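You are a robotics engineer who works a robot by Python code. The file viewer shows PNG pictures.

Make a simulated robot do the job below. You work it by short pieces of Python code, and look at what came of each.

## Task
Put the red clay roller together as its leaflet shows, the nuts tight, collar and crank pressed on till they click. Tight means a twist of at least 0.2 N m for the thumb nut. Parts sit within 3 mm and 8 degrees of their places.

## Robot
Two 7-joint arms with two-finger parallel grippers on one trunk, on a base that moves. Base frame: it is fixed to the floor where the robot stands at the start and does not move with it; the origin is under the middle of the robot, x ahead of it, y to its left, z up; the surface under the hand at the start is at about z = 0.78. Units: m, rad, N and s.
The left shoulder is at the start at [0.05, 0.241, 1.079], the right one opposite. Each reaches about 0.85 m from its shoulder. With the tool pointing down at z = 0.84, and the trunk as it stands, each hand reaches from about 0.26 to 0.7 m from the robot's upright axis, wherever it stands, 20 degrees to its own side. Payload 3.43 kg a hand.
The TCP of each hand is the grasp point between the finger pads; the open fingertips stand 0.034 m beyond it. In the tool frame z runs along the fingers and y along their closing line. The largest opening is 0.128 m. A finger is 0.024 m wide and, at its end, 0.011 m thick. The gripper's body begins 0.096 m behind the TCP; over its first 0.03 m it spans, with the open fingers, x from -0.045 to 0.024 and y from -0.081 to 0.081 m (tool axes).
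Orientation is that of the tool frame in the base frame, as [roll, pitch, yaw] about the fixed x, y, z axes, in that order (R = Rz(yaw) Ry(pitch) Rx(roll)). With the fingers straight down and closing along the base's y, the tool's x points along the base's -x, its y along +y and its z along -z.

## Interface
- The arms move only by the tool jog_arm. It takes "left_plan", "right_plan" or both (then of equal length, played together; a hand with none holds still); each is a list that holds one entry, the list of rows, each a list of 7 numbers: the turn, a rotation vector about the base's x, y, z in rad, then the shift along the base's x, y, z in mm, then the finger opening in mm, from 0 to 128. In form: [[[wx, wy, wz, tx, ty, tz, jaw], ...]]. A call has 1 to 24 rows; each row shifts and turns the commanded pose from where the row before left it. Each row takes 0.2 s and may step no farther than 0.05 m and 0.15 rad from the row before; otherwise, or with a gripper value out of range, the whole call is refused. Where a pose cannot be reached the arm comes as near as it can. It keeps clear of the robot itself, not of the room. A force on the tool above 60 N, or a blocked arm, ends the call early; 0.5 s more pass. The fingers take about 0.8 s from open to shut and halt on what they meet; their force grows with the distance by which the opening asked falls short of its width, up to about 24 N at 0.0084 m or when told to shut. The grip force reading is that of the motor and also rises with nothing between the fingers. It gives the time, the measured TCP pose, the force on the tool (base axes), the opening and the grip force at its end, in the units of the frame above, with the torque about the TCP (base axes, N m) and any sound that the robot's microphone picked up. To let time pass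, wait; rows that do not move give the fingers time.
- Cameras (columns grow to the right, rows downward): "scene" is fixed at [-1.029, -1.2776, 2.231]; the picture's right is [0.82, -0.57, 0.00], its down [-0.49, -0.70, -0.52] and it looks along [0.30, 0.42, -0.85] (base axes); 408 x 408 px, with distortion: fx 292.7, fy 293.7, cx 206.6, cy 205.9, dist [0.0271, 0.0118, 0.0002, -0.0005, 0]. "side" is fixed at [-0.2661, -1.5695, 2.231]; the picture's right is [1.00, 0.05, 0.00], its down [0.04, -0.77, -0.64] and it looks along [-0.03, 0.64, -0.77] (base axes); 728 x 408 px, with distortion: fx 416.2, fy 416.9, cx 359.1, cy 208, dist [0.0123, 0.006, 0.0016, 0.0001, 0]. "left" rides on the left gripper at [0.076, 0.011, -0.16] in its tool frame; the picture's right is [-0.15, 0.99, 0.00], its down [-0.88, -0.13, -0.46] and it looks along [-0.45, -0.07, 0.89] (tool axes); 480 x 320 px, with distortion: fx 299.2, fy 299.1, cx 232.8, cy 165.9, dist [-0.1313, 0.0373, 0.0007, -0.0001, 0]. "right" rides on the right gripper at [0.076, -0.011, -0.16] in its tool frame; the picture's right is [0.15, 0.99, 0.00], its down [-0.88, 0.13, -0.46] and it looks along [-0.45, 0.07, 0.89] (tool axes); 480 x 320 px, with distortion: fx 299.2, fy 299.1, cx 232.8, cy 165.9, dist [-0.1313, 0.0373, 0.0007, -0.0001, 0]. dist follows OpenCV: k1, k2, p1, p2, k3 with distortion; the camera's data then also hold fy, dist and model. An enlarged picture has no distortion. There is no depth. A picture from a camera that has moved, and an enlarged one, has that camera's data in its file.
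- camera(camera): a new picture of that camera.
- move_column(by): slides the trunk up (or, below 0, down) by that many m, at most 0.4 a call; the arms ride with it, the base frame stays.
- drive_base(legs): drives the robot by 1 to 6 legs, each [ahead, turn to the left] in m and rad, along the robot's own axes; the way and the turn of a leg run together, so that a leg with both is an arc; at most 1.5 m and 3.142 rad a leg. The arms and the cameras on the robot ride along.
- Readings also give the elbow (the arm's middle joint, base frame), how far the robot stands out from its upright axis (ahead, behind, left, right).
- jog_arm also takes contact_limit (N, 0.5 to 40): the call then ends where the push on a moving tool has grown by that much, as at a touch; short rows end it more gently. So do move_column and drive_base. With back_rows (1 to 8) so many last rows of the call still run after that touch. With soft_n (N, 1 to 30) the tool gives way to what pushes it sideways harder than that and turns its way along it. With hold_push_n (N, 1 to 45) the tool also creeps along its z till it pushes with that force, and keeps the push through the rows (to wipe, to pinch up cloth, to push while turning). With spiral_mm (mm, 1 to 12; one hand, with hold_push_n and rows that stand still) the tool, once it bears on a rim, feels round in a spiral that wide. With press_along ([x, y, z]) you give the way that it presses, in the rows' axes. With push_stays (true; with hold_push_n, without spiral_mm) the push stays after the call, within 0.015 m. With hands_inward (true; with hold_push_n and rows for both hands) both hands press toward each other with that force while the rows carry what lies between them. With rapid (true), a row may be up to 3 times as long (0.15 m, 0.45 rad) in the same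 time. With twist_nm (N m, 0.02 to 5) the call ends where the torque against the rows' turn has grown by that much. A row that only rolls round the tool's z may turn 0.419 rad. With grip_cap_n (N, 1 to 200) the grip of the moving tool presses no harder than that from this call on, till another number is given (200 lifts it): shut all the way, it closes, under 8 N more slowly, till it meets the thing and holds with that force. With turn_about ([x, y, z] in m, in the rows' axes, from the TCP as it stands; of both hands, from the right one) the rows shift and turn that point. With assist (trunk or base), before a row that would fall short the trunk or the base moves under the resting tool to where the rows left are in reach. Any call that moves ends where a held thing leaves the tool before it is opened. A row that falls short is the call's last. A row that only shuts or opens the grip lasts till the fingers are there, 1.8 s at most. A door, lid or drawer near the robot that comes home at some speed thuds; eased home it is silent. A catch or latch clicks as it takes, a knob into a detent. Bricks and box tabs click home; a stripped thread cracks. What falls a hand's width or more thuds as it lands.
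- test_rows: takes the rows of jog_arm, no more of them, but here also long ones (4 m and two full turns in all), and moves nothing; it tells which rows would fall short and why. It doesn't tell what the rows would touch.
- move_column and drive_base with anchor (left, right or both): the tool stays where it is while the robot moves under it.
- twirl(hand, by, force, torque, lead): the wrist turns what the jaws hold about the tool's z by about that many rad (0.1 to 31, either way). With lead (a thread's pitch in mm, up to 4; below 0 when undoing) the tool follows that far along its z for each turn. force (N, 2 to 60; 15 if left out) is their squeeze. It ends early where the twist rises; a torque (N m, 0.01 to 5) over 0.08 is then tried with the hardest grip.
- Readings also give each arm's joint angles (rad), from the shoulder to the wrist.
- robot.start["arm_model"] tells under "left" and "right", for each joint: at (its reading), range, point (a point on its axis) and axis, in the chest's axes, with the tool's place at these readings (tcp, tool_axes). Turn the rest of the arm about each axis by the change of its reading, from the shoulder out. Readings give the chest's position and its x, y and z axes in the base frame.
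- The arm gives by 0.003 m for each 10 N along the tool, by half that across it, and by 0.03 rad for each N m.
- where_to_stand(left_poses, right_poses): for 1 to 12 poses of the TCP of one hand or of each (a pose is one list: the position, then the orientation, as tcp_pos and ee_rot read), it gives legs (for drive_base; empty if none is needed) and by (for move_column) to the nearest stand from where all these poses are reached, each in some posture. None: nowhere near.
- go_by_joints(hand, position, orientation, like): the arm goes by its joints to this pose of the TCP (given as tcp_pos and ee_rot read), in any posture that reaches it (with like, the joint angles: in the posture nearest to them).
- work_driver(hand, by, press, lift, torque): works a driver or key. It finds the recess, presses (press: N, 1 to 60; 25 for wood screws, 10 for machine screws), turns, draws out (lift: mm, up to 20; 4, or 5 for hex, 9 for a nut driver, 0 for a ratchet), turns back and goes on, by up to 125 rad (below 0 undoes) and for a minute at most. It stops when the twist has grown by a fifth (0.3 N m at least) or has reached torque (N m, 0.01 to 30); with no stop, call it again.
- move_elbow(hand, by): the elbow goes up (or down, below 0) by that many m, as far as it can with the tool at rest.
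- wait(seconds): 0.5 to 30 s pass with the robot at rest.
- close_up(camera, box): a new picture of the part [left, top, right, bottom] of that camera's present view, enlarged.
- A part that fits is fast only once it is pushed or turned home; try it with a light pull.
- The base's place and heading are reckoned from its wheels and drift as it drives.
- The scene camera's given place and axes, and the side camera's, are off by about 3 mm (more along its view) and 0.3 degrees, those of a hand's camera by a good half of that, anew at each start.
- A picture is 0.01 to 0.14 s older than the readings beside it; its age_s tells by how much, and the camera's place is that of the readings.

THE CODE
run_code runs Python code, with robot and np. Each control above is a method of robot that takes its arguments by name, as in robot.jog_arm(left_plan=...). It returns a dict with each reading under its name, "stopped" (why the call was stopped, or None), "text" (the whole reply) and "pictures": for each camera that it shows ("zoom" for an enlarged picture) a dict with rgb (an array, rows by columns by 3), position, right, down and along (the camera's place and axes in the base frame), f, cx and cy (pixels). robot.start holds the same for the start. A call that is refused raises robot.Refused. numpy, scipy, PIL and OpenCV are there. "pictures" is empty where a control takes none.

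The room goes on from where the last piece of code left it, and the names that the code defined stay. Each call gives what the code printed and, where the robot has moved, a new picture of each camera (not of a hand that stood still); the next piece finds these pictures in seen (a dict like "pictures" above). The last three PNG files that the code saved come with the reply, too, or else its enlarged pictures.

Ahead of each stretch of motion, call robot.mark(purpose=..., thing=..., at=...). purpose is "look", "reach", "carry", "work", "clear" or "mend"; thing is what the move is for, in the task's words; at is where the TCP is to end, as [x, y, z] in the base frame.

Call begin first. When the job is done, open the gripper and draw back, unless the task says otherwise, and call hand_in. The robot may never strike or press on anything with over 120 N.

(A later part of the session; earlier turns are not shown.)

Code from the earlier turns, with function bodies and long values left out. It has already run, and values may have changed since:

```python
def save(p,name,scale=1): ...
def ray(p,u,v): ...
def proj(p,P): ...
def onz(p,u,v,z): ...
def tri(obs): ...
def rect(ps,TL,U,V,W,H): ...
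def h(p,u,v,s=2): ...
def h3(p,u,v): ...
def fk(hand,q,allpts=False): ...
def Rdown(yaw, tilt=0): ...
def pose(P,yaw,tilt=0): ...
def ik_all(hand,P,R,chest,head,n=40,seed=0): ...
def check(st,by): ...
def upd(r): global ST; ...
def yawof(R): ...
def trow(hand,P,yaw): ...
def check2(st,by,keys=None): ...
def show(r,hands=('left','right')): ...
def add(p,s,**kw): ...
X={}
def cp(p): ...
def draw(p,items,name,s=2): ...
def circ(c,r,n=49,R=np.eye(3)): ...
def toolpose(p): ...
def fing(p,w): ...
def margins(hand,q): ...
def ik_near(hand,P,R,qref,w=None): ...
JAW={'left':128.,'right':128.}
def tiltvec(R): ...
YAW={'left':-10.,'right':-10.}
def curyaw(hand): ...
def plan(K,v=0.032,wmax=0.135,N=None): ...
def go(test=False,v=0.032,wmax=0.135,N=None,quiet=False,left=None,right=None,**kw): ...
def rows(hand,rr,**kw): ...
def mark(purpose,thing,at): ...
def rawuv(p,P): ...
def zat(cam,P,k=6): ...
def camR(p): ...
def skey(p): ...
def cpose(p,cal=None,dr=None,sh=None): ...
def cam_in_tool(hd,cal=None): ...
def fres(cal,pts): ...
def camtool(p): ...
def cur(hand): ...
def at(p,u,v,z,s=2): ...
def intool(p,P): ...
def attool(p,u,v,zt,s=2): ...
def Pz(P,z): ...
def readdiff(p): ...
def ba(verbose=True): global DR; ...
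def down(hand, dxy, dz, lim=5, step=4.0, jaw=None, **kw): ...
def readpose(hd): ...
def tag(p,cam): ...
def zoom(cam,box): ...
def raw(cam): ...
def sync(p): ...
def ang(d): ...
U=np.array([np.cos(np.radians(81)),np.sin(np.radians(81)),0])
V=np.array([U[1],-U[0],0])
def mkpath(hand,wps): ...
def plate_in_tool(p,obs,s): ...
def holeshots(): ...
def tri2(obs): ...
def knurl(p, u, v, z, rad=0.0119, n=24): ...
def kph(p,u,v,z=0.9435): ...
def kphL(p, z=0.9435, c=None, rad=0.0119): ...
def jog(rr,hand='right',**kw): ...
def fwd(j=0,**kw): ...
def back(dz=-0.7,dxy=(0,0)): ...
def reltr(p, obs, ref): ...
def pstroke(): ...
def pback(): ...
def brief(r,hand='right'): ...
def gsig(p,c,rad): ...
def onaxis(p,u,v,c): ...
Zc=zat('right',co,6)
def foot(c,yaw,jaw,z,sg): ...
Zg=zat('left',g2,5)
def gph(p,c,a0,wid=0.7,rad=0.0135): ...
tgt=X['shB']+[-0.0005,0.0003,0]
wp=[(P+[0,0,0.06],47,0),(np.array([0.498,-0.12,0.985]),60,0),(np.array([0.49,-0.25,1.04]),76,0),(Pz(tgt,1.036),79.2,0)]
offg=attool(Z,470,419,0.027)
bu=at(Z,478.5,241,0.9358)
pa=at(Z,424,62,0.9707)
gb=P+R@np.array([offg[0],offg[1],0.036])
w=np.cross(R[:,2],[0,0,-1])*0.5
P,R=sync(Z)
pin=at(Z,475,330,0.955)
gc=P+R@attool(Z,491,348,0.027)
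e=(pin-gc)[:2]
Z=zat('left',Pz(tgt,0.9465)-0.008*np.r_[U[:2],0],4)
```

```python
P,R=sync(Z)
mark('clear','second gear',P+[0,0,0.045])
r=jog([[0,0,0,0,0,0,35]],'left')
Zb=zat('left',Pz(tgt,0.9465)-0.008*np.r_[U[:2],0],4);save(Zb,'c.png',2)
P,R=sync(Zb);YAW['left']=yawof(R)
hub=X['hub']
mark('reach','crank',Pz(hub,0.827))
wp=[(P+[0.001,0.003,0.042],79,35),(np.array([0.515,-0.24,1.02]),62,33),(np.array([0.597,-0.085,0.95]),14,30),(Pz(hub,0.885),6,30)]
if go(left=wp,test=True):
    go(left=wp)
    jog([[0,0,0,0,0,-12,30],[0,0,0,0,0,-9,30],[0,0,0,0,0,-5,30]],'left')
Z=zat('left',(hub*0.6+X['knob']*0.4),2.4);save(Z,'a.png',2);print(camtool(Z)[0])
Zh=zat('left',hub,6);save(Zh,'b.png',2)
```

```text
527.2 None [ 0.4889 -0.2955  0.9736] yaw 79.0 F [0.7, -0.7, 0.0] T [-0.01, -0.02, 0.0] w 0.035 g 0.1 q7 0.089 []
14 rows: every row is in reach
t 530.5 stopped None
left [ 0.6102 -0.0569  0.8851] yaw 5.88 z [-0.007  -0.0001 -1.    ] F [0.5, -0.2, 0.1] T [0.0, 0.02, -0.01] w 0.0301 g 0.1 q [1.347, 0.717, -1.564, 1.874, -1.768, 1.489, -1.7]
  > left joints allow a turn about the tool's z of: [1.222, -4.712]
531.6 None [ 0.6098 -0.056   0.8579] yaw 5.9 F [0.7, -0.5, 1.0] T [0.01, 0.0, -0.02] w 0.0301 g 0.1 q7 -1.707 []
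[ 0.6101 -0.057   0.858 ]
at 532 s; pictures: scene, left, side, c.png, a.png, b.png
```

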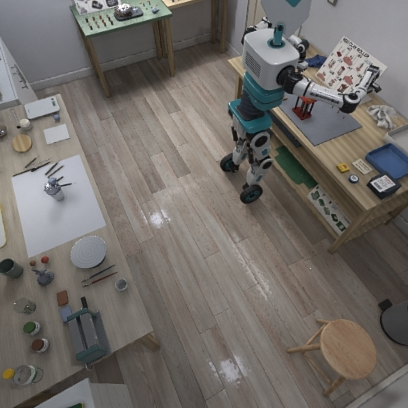

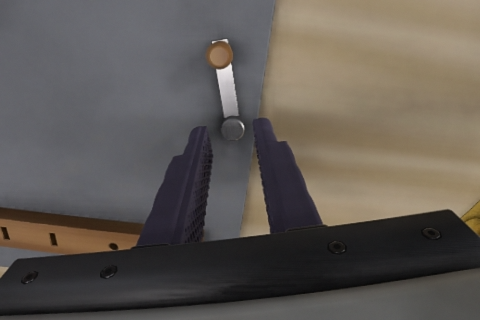

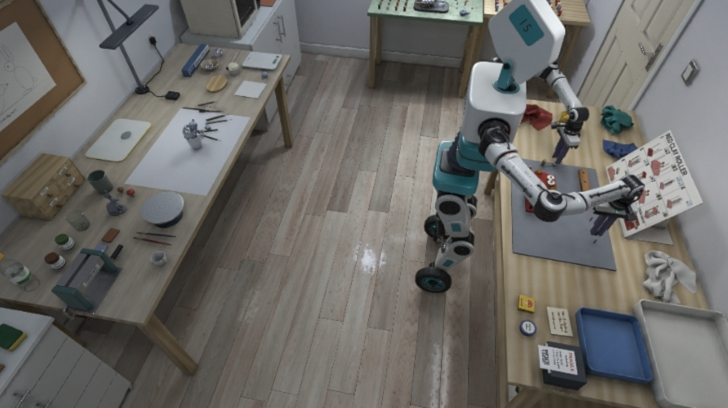

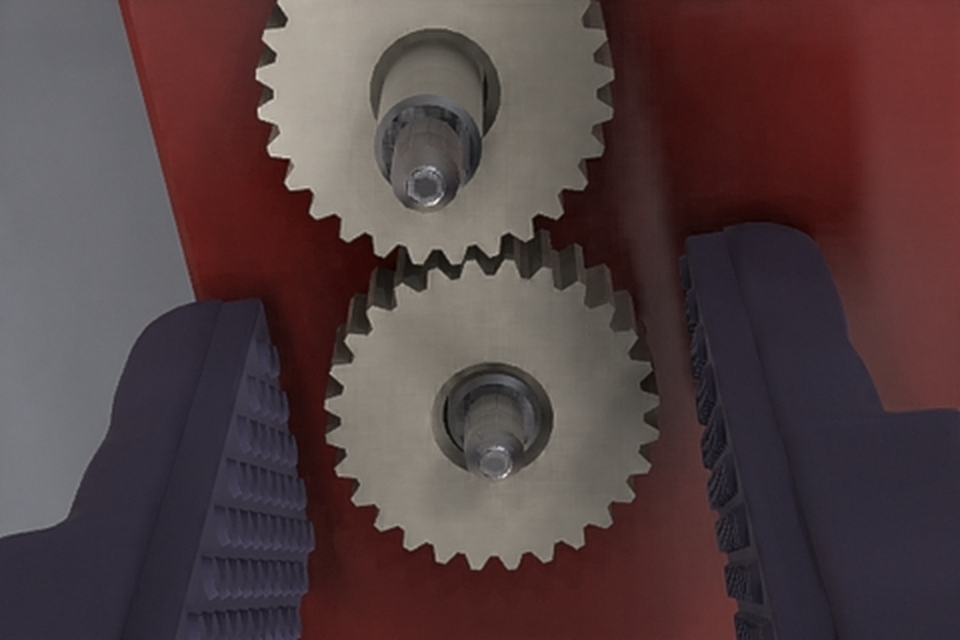

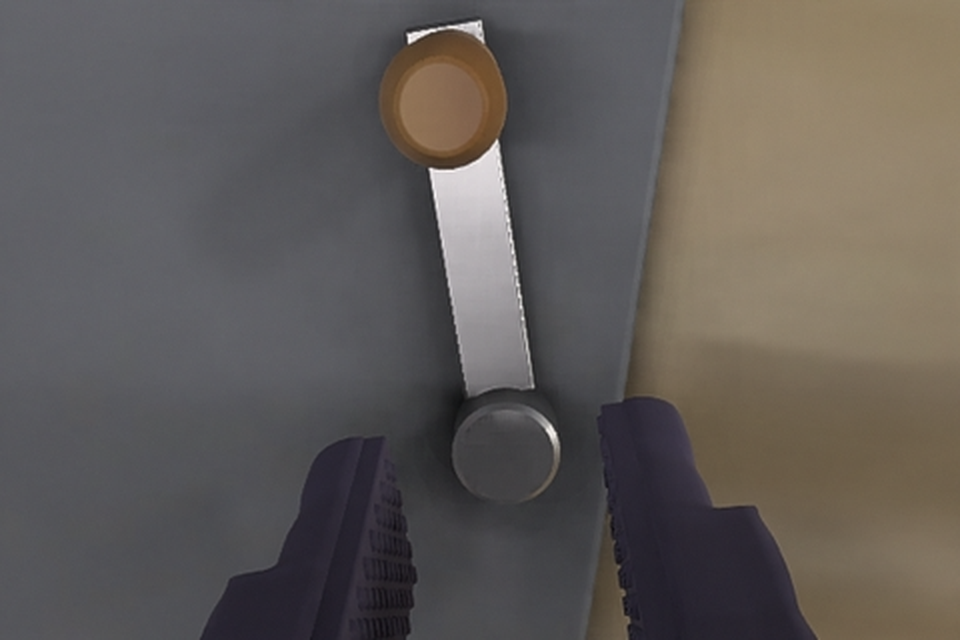

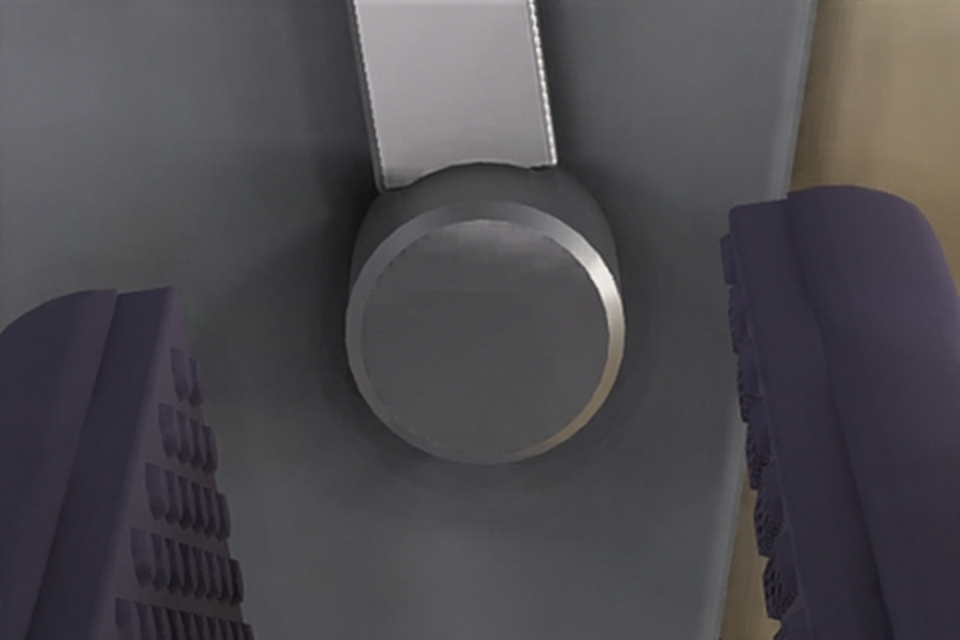

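```python
Zh0=Zh;Zcr=Z
P,R=sync(raw('right'));YAW['right']=81;JAW['right']=0
offc=attool(Zc,468,344,0.028);print(offc,P)
tgt=np.array([0.4875,-0.2958,0.955])
hov=tgt-Rdown(81)@offc
mark('carry','collar',Pz(hov,0.984))
wp=[(np.array([0.555,-0.46,1.03]),81,0),(np.array([0.503,-0.335,1.043]),81,0),(Pz(hov,1.036),81,0)]
if go(right=wp,test=True):
    go(right=wp)
    jog([[0,0,0,0,0,-9,0],[0,0,0,0,0,-6,0],[0,0,0,0,0,-3,0]])
Z=zat('right',Pz(tgt,0.965),5);save(Z,'a.png',2);print(camtool(Z)[0])
Zw0=zat('right',Pz(X['shA'],0.95)-0.02*np.r_[V[:2],0],2.4);save(Zw0,'b.png',2)
```

```text
[0.0003 0.0001 0.028 ] [ 0.6008 -0.5676  0.9605]
12 rows: every row is in reach
t 534.5 stopped None
right [ 0.4876 -0.2938  1.0355] yaw 81.11 z [ 0.0004 -0.0011 -1.    ] F [0.5, -0.9, -0.2] T [0.01, 0.0, 0.03] w 0.0154 g 23.9 q [1.621, 0.555, -1.389, 2.103, 1.714, -1.728, -0.026]
  > right joints allow a turn about the tool's z of: [2.967, -2.967]
535.5 None [ 0.4882 -0.2958  1.0173] yaw 81.1 F [-0.6, -0.3, -0.5] T [-0.03, 0.02, 0.0] w 0.0154 g 24.3 q7 -0.033 []
[ 0.4876 -0.296   1.0177]
at 536 s; pictures: scene, right, side, a.png, b.png
```

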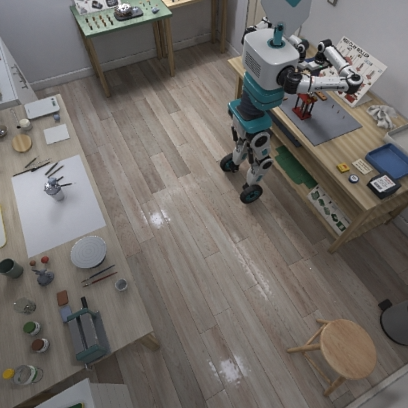

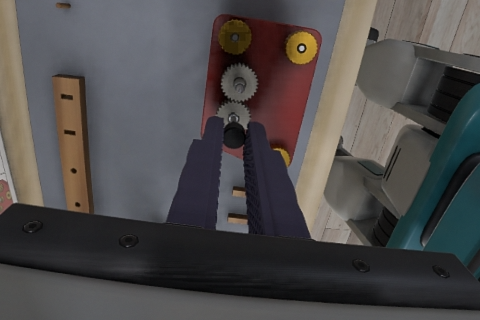

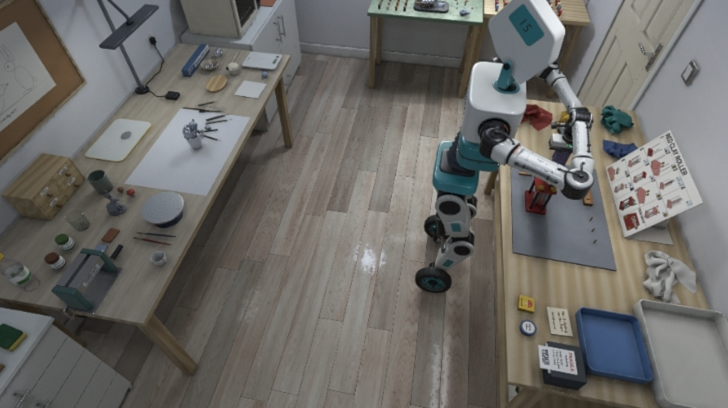

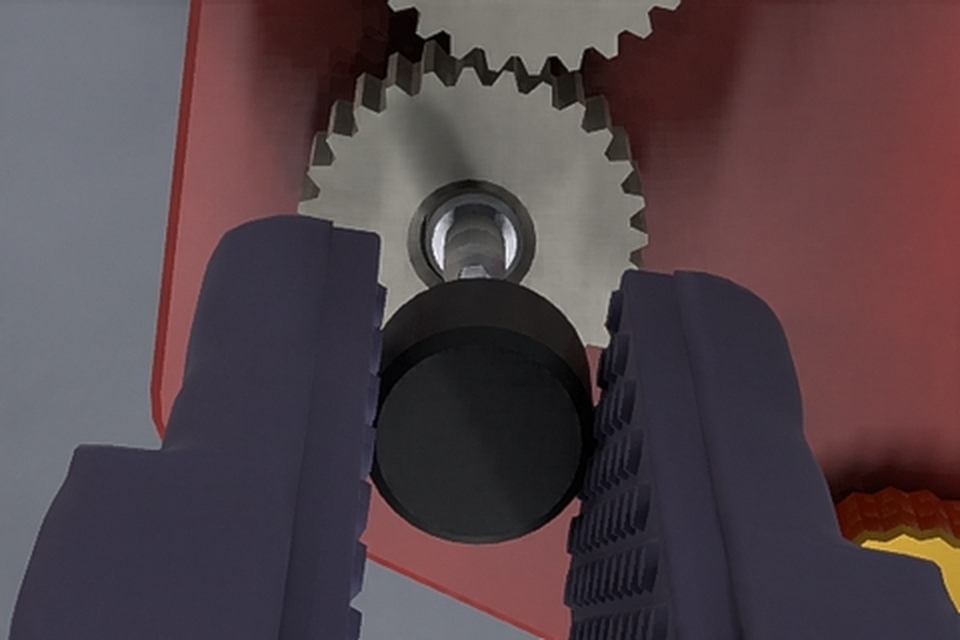

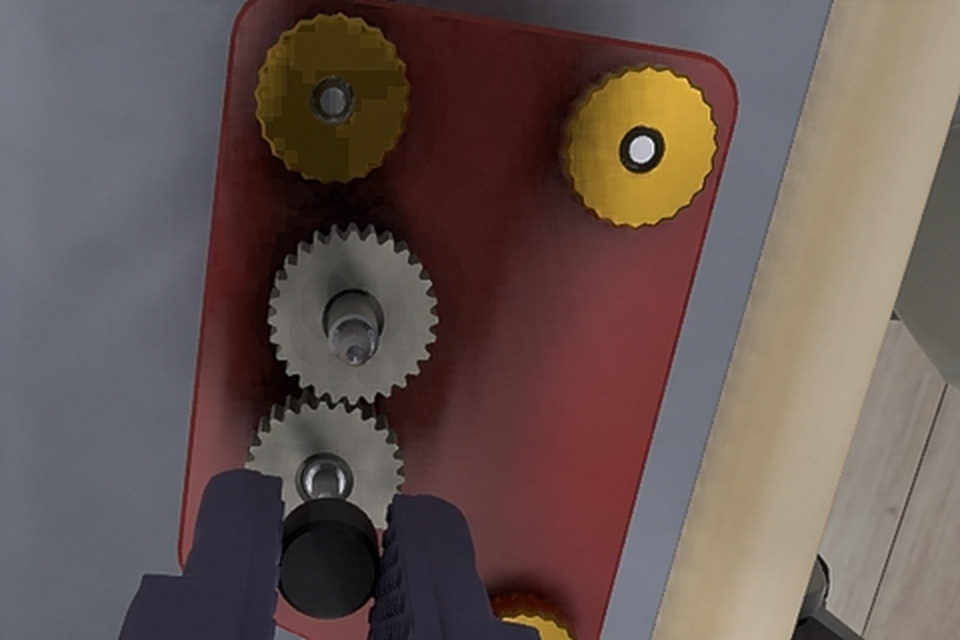

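```python
P,R=sync(Z)
offc=attool(Z,479,441,0.028);pinB=at(Z,474,279,0.955);shd=at(Z,473,240,0.9455);print(offc,pinB,shd)
o0=dict(rod2t=(332,101),rod1t=(641,149),shA=(354,354))
ref={k:at(Zw0,*o0[k],X[k][2]) for k in o0}
for k in ref: print(k,ref[k]-X[k])
cb=P+R@np.array([offc[0],offc[1],0.038]);rt=(pinB+shd)/2;rt[2]=0.955;print(cb,rt-cb,R[:,2])
e=(rt-cb)[:2]*0.6
r=jog([[0,0,0,e[0]*500,e[1]*500,-8,0],[0,0,0,e[0]*500,e[1]*500,-7,0],[0,0,0,0,0,-4,0],[0,0,0,0,0,-2,0]])
Zw1=zat('right',Pz(X['shA'],0.95)-0.02*np.r_[V[:2],0],2.4);save(Zw1,'b.png',2);print(camtool(Zw1)[0])
```

```text
[0.0003 0.0001 0.028 ] [ 0.488  -0.2959  0.955 ] [ 0.4881 -0.296   0.9455]
rod2t [0.0003 0.0009 0.    ]
rod1t [0.0002 0.0006 0.    ]
shA [-0.0001  0.0013  0.    ]
[ 0.4876 -0.2962  0.9797] [ 0.0004  0.0003 -0.0247] [ 0.0022  0.0007 -1.    ]
536.6 None [ 0.4881 -0.2947  0.9963] yaw 81.1 F [0.1, 0.4, 0.0] T [0.03, -0.03, -0.01] w 0.0154 g 23.6 q7 -0.033 []
[ 0.4881 -0.2948  0.9963]
at 537 s; pictures: scene, right, side, b.png
```

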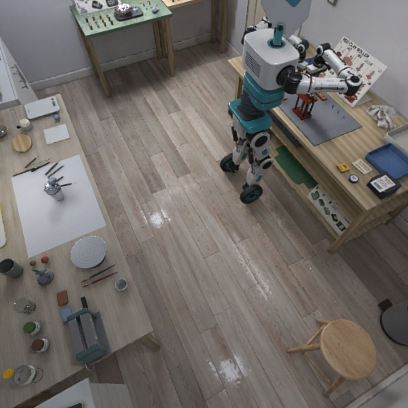

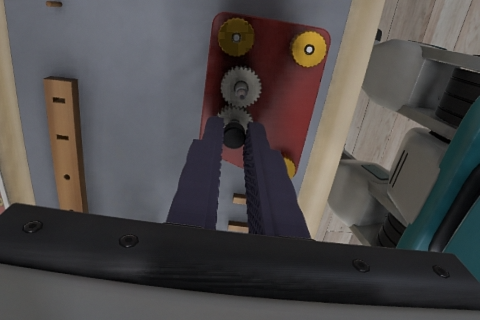

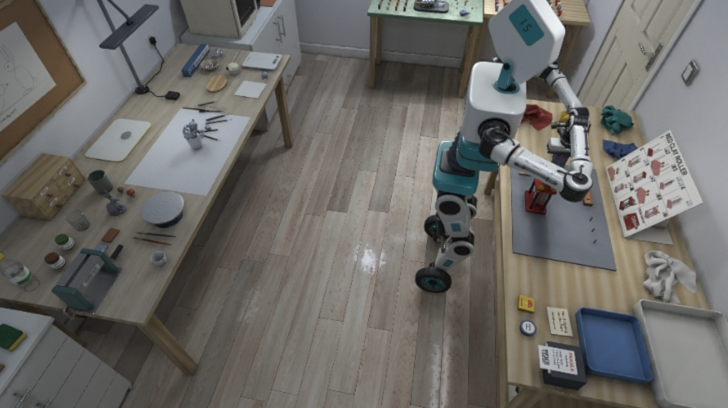

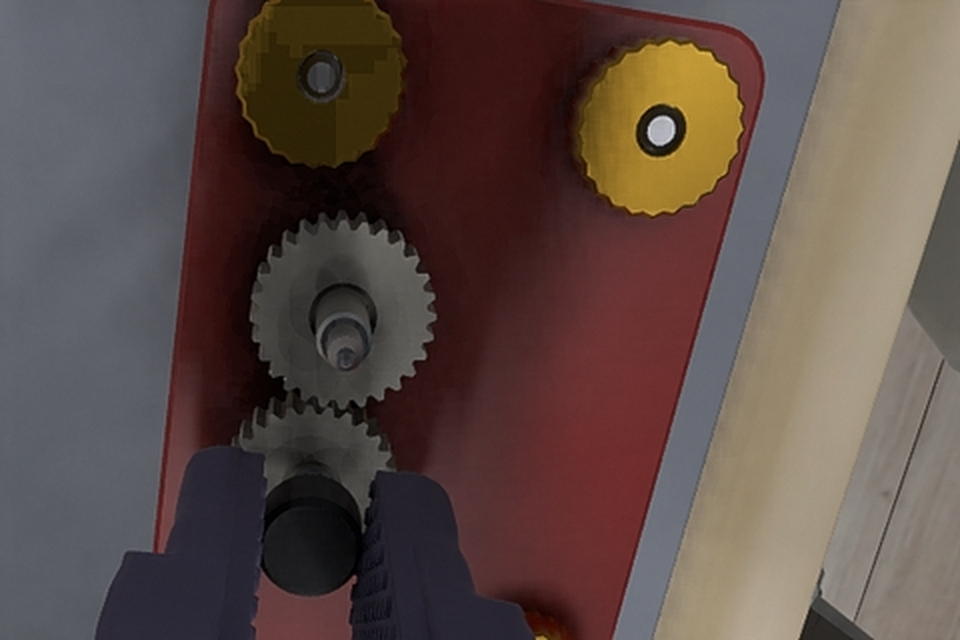

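```python
P,R=sync(Zw1)
o1=dict(rod2t=(321,75),rod1t=(661,131),shA=(345,358))
dd=np.array([at(Zw1,*o1[k],X[k][2])-ref[k] for k in o1]);print(dd,reltr(Zw1,o1,ref))
rt1=rt+dd.mean(0);cb=P+R@np.array([offc[0],offc[1],0.038]);e=(rt1-cb)[:2];print(rt1,cb,e)
r=jog([[0,0,0,e[0]*850,e[1]*850,-1,0]])
Zw2=zat('right',Pz(X['shA'],0.95)-0.02*np.r_[V[:2],0],2.4);print(camtool(Zw2)[0])
r=down('right',np.zeros(2),0.012,lim=5,step=1.5)
Z=zat('right',Pz(tgt,0.955)-0.006*np.r_[U[:2],0],5);save(Z,'a.png',2);print(camtool(Z)[0])
Zw1=zat('right',Pz(X['shA'],0.95)-0.02*np.r_[V[:2],0],2.4);save(Zw1,'b.png',2)
```

```text
[[-0.0005 -0.0004  0.    ]
 [-0.0004  0.      0.    ]
 [-0.0003 -0.      0.    ]] [-0.0004 -0.0002  0.0003]
[ 0.4876 -0.2961  0.955 ] [ 0.488  -0.2951  0.9583] [-0.0004 -0.001 ]
537.1 None [ 0.488  -0.2958  0.9956] yaw 81.1 F [0.0, -0.8, 1.1] T [0.0, 0.0, 0.0] w 0.0154 g 24.0 q7 -0.035 []
[ 0.4879 -0.2955  0.9957]
t 539.4 stopped stopped in row 8 (right hand): the force on the tool changed by as much as was asked; the commanded pose now lies on the row's line, as far along as the tool got
right [ 0.4879 -0.2965  0.9869] yaw 81.11 z [ 0.0016 -0.0002 -1.    ] F [0.8, -1.7, 1.1] T [-0.03, 0.04, 0.03] w 0.0154 g 23.9 q [1.525, 0.572, -1.463, 2.129, 1.581, -1.662, -0.037]
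  > right joints allow a turn about the tool's z of: [2.967, -2.967]
  > heard: snap
  > stopped in row 8 (right hand): the force on the tool changed by as much as was asked; the commanded pose now lies on the row's line, as far along as the tool got
cam pose [ 0.4879 -0.2957  0.9867]
[ 0.4879 -0.2957  0.9867]
at 539 s; pictures: scene, right, side, a.png, b.png
```

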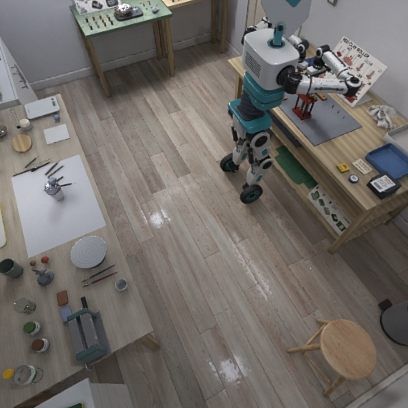

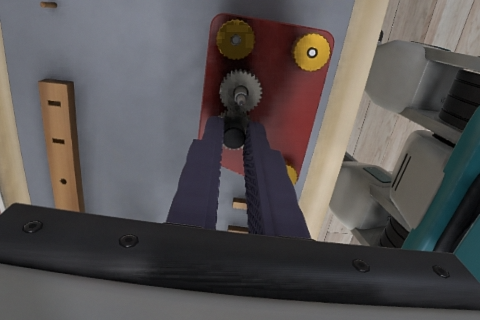

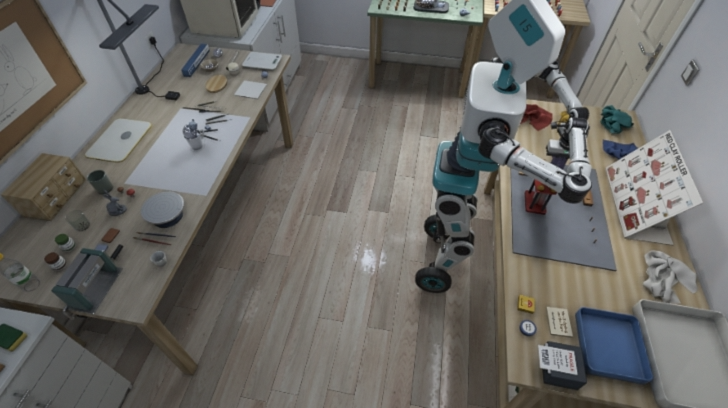

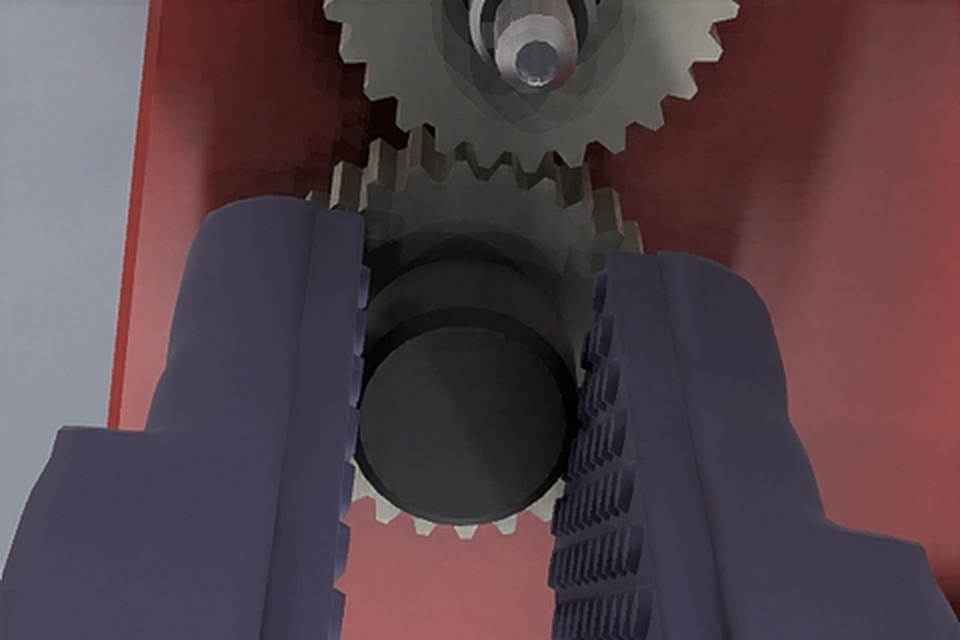

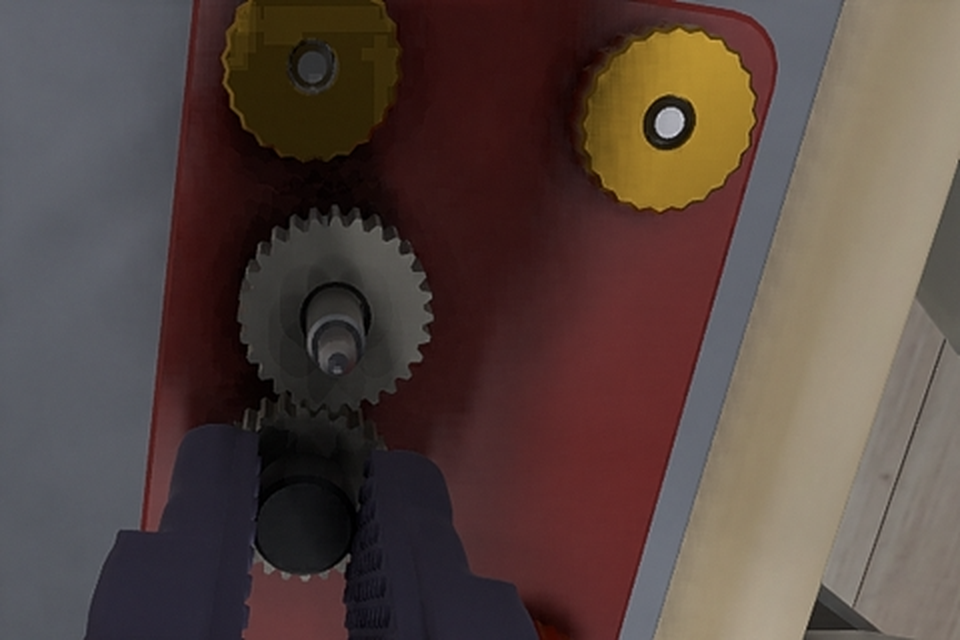

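```python
mark('work','collar',Pz(hov,0.985))
r=jog([[0,0,0,0,0,0,0]]*5,hold_push_n=11)
Zp=zat('right',Pz(tgt,0.955)-0.006*np.r_[U[:2],0],5);save(Zp,'c.png',2);print(camtool(Zp)[0])
r=jog([[0,0,0,0,0,1.7,0],[0,0,0,0,0,1.6,0]])
r=jog([[0,0,0,0,0,0.7,0]]*5,contact_limit=4)
Z=zat('right',Pz(tgt,0.955)-0.006*np.r_[U[:2],0],5);save(Z,'a.png',2);print(camtool(Z)[0])
```

```text
540.5 None [ 0.4879 -0.2966  0.9869] yaw 81.2 F [0.1, 0.1, 12.5] T [-0.02, 0.07, 0.01] w 0.0154 g 24.2 q7 -0.037 []
[ 0.4881 -0.2955  0.9862]
541.1 None [ 0.4877 -0.2969  0.9869] yaw 81.2 F [0.8, 0.3, 4.3] T [0.03, 0.02, 0.0] w 0.0154 g 23.9 q7 -0.037 []
542.2 None [ 0.4889 -0.2967  0.9862] yaw 81.2 F [0.4, 0.3, -1.3] T [0.02, -0.02, -0.02] w 0.0154 g 23.8 q7 -0.04 []
[ 0.4883 -0.2962  0.9863]
at 542 s; pictures: scene, side, c.png, a.png
```

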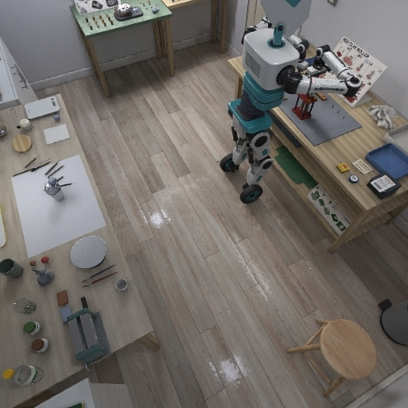

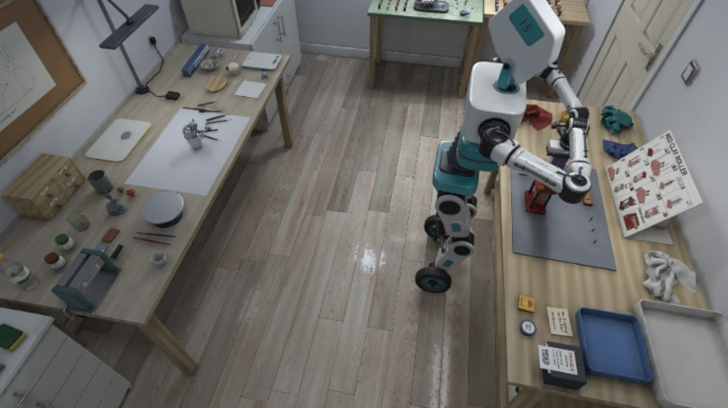

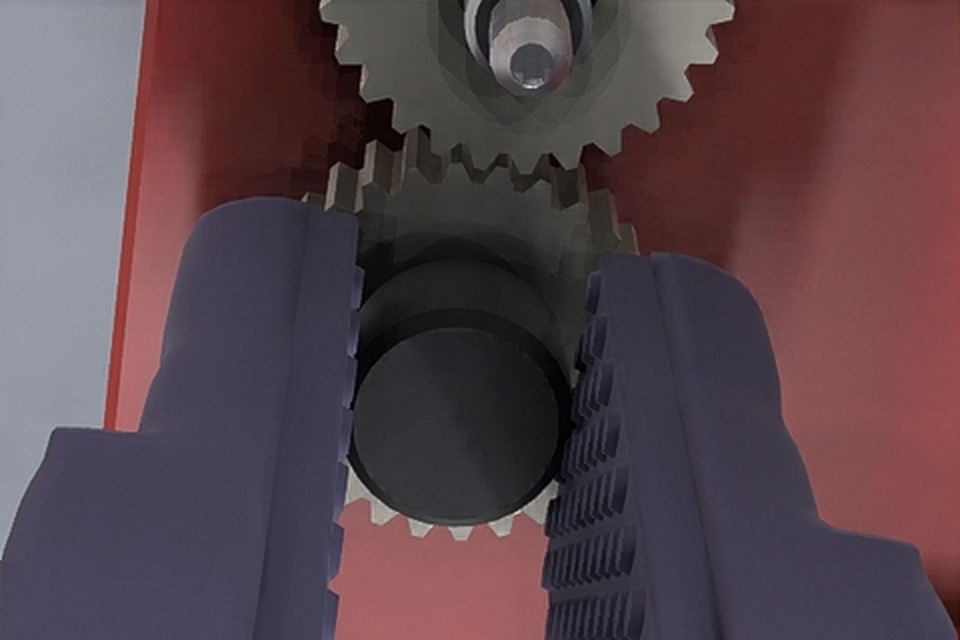

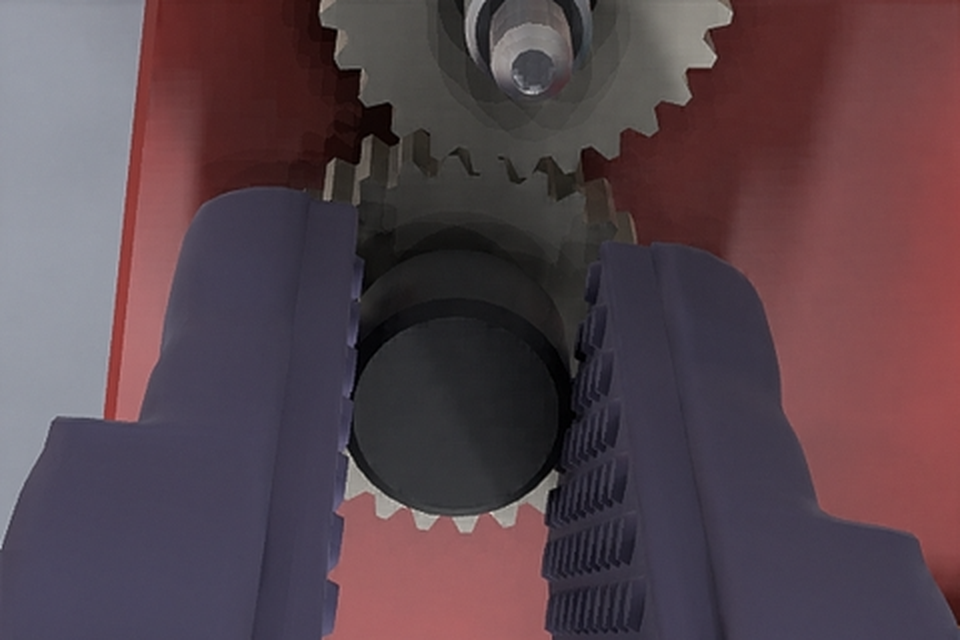

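```python
r=jog([[0,0,0,0,0,0.65,0]]*3+[[0,0,0,0,0,0,0]]*2)
print(r['right_mean force'])
Z=zat('right',Pz(tgt,0.955)-0.006*np.r_[U[:2],0],5);save(Z,'a.png',2);print(camtool(Z)[0])
```

```text
543.5 None [ 0.4877 -0.2971  0.9908] yaw 81.2 F [0.3, -1.2, 0.4] T [0.02, 0.01, 0.01] w 0.0154 g 23.7 q7 -0.037 ['heard: pop']
[0.15, 0.2, -1.34]
[ 0.4879 -0.2967  0.9913]
at 543 s; pictures: scene, right, side, a.png
```

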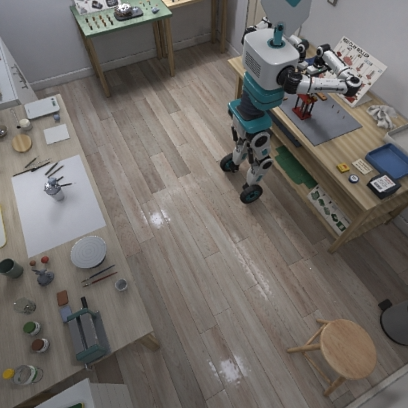

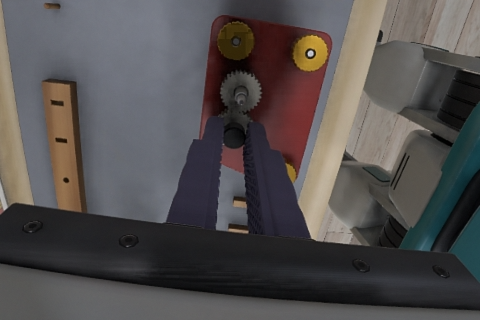

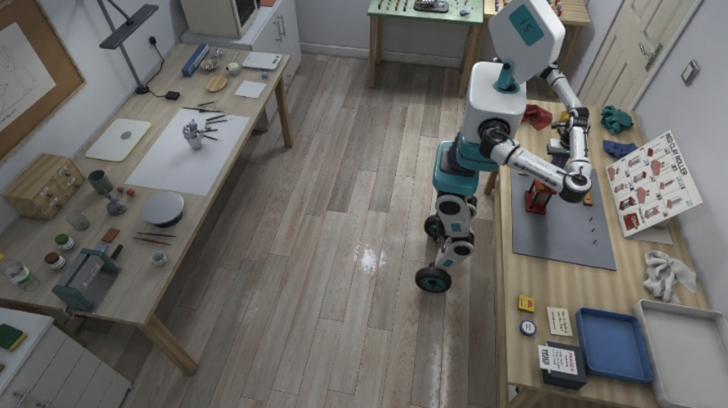

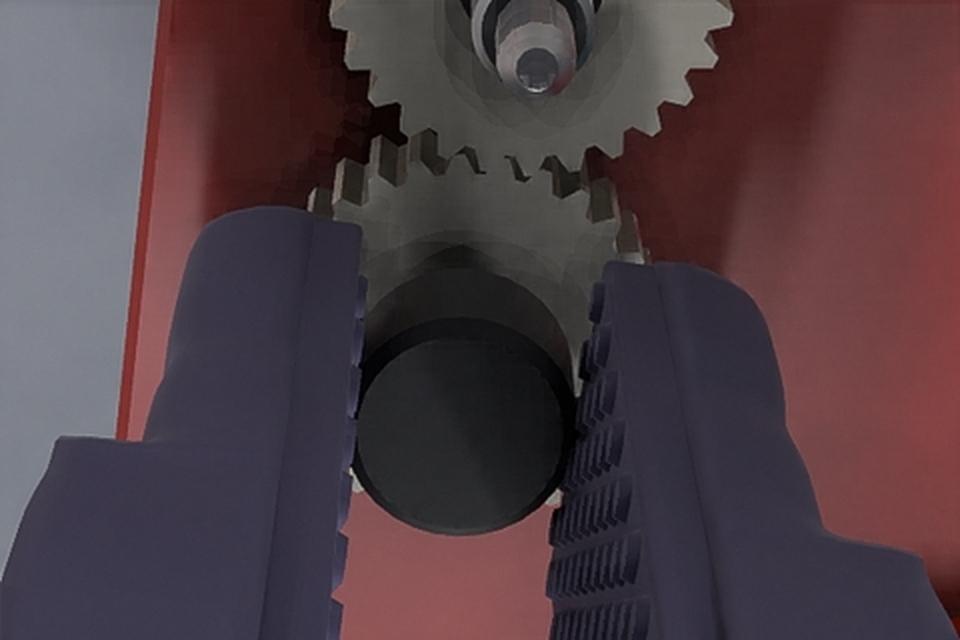

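```python
mark('mend','collar',Pz(hov,0.986))
r=jog([[0,0,0,0,0.4,3,0],[0,0,0,0,0.4,3,0]])
Zw1=zat('right',Pz(X['shA'],0.95)-0.02*np.r_[V[:2],0],2.4);save(Zw1,'b.png',2);print(camtool(Zw1)[0])
Z=zat('right',Pz(tgt,0.955)-0.006*np.r_[U[:2],0],5);save(Z,'a.png',2)
```

```text
544.3 None [ 0.4863 -0.2962  0.9983] yaw 81.2 F [-0.1, -1.3, -0.6] T [-0.01, -0.01, 0.01] w 0.0154 g 24.5 q7 -0.03 []
[ 0.4868 -0.2953  0.998 ]
at 544 s; pictures: scene, right, side, b.png, a.png
```

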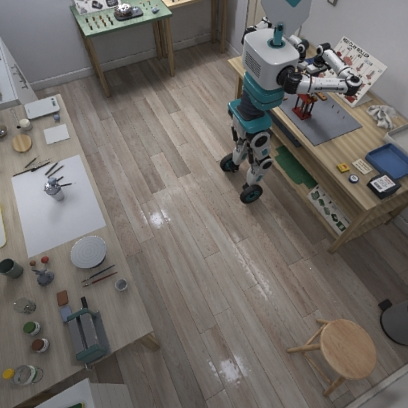

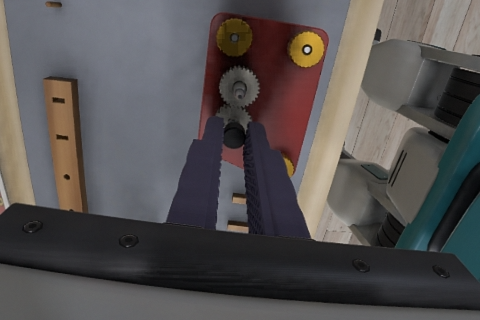

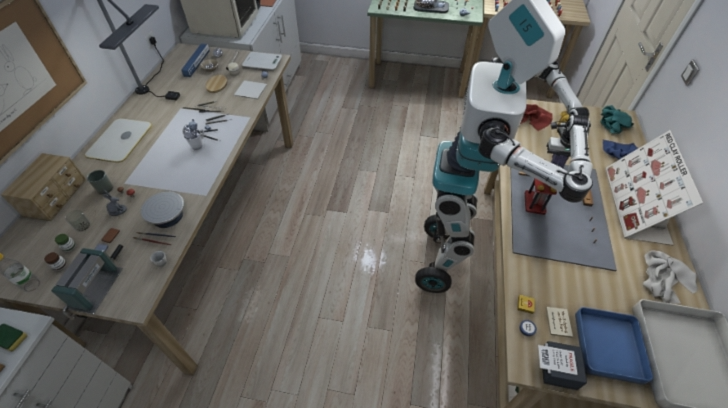

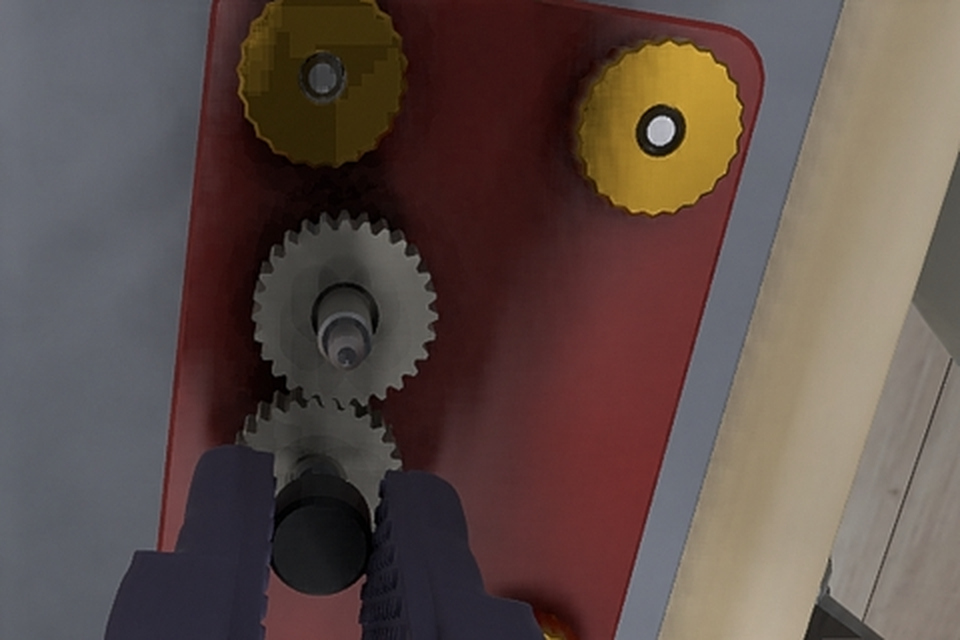

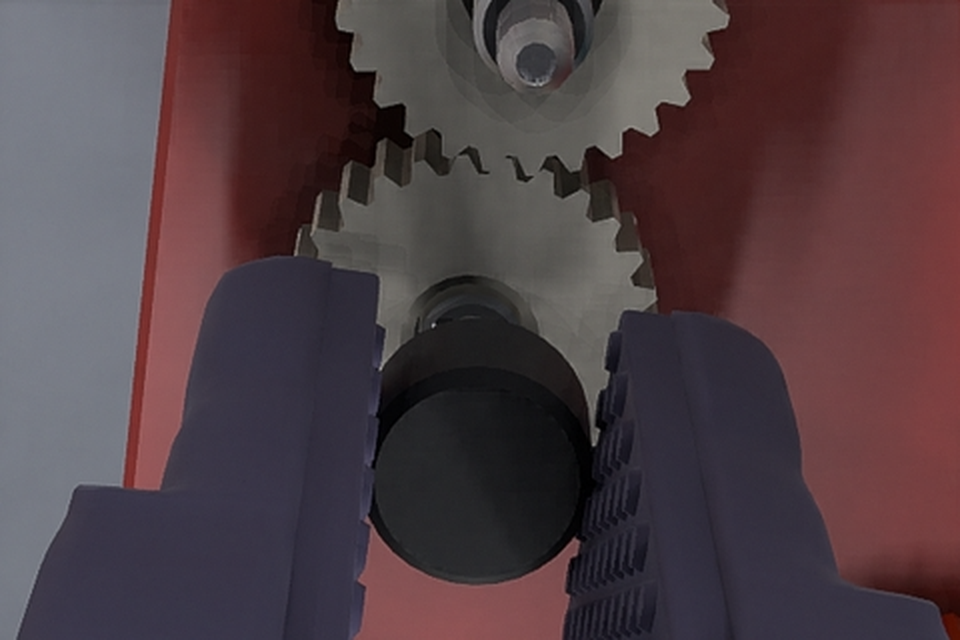

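```python
P,R=sync(Z)
gB=at(Z,475.5,337,0.9467);offc2=attool(Z,477,483,0.028);print(gB,offc2)
o1=dict(rod2t=(322,76),rod1t=(661,131),shA=(346,356))
dd=np.array([at(Zw1,*o1[k],X[k][2])-ref[k] for k in o1]);print(rt+dd.mean(0))
cb=P+R@np.array([offc2[0],offc2[1],0.038]);e=((gB+rt+dd.mean(0))/2-cb)[:2];print(cb,e)
r=jog([[0,0,0,e[0]*600,e[1]*600,-2,0]]);print(camtool(raw('right'))[0])
r=down('right',np.zeros(2),0.014,lim=7,step=1.5)
Z=zat('right',Pz(tgt,0.955)-0.006*np.r_[U[:2],0],5);save(Z,'a.png',2);print(camtool(Z)[0])
```

```text
[ 0.4869 -0.2978  0.9467] [0.0002 0.     0.028 ]
[ 0.4875 -0.2963  0.955 ]
[ 0.4868 -0.2955  0.96  ] [ 0.0004 -0.0016]
544.8 None [ 0.4864 -0.2961  0.9951] yaw 81.2 F [-0.5, -0.6, 0.1] T [0.0, 0.02, 0.0] w 0.0154 g 23.8 q7 -0.031 []
[ 0.4856 -0.2961  0.9949]
t 547.4 stopped stopped in row 10 (right hand): the force on the tool changed by as much as was asked; the commanded pose now lies on the row's line, as far along as the tool got
right [ 0.488  -0.2961  0.9863] yaw 81.16 z [ 0.0047  0.0003 -1.    ] F [0.2, -0.2, 1.3] T [-0.02, -0.02, 0.02] w 0.0154 g 24.0 q [1.522, 0.574, -1.457, 2.131, 1.58, -1.667, -0.035]
  > right joints allow a turn about the tool's z of: [2.967, -2.967]
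  > heard: snap
  > stopped in row 10 (right hand): the force on the tool changed by as much as was asked; the commanded pose now lies on the row's line, as far along as the tool got
cam pose [ 0.4882 -0.296   0.9858]
[ 0.4882 -0.296   0.9858]
at 547 s; pictures: scene, right, side, a.png
```

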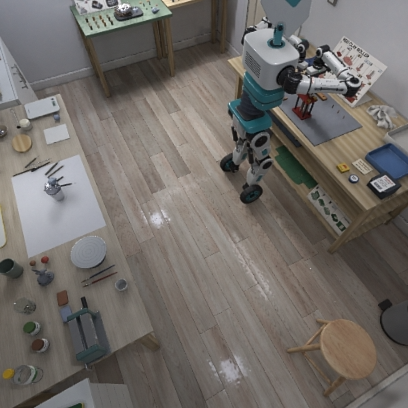

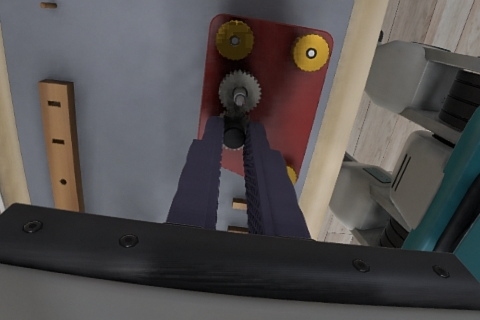

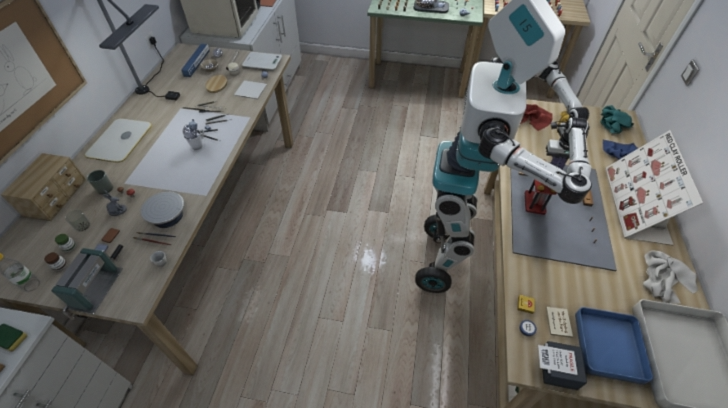

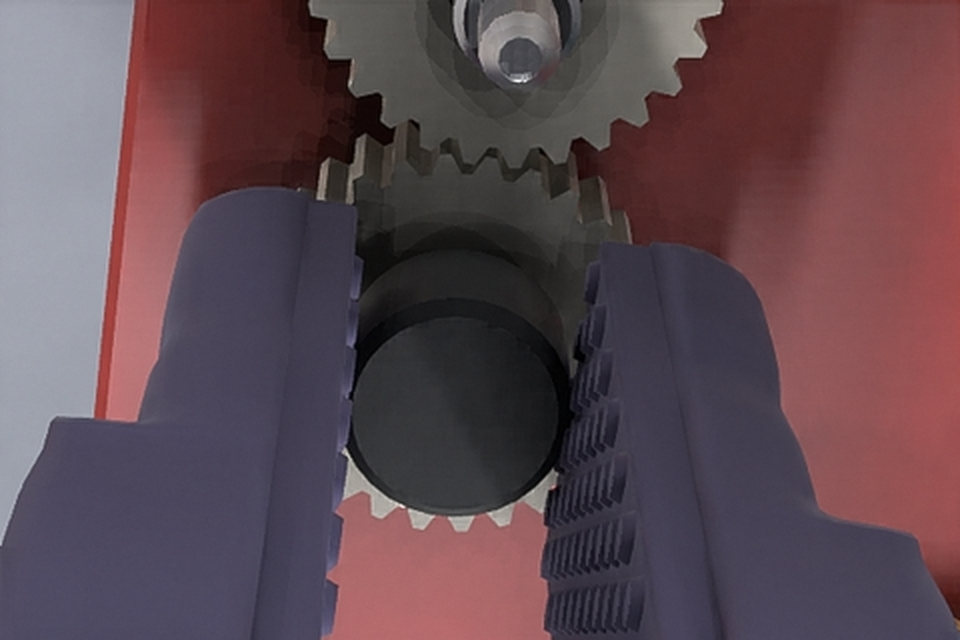

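```python
mark('work','collar',Pz(hov,0.986))
def lightpull(hand,first=1.2,step=0.6,goal=-1.5,nmax=5):
    tot=0
    for i in range(nmax):
        s=first if i==0 else step;tot+=s
        r=jog([[0,0,0,0,0,s,0],[0,0,0,0,0,0,0],[0,0,0,0,0,0,0]],hand);f=(r[hand+'_mean force'][2]*2+r[hand+'_force'][2])/3;print('  up',tot,'pull',r[hand+'_mean force'])
        if f<goal or 'heard' in r['text']: break
    return r,tot
r,tot=lightpull('right')
Z=zat('right',Pz(tgt,0.955)-0.006*np.r_[U[:2],0],5);save(Z,'a.png',2);print(camtool(Z)[0])
```

```text
548.0 None [ 0.4879 -0.2961  0.9865] yaw 81.2 F [0.1, -0.1, -2.8] T [-0.03, 0.02, -0.02] w 0.0154 g 24.0 q7 -0.035 []
  up 1.2 pull [0.24, 0.08, -1.54]
[ 0.487  -0.296   0.9865]
at 548 s; pictures: scene, side, a.png
```

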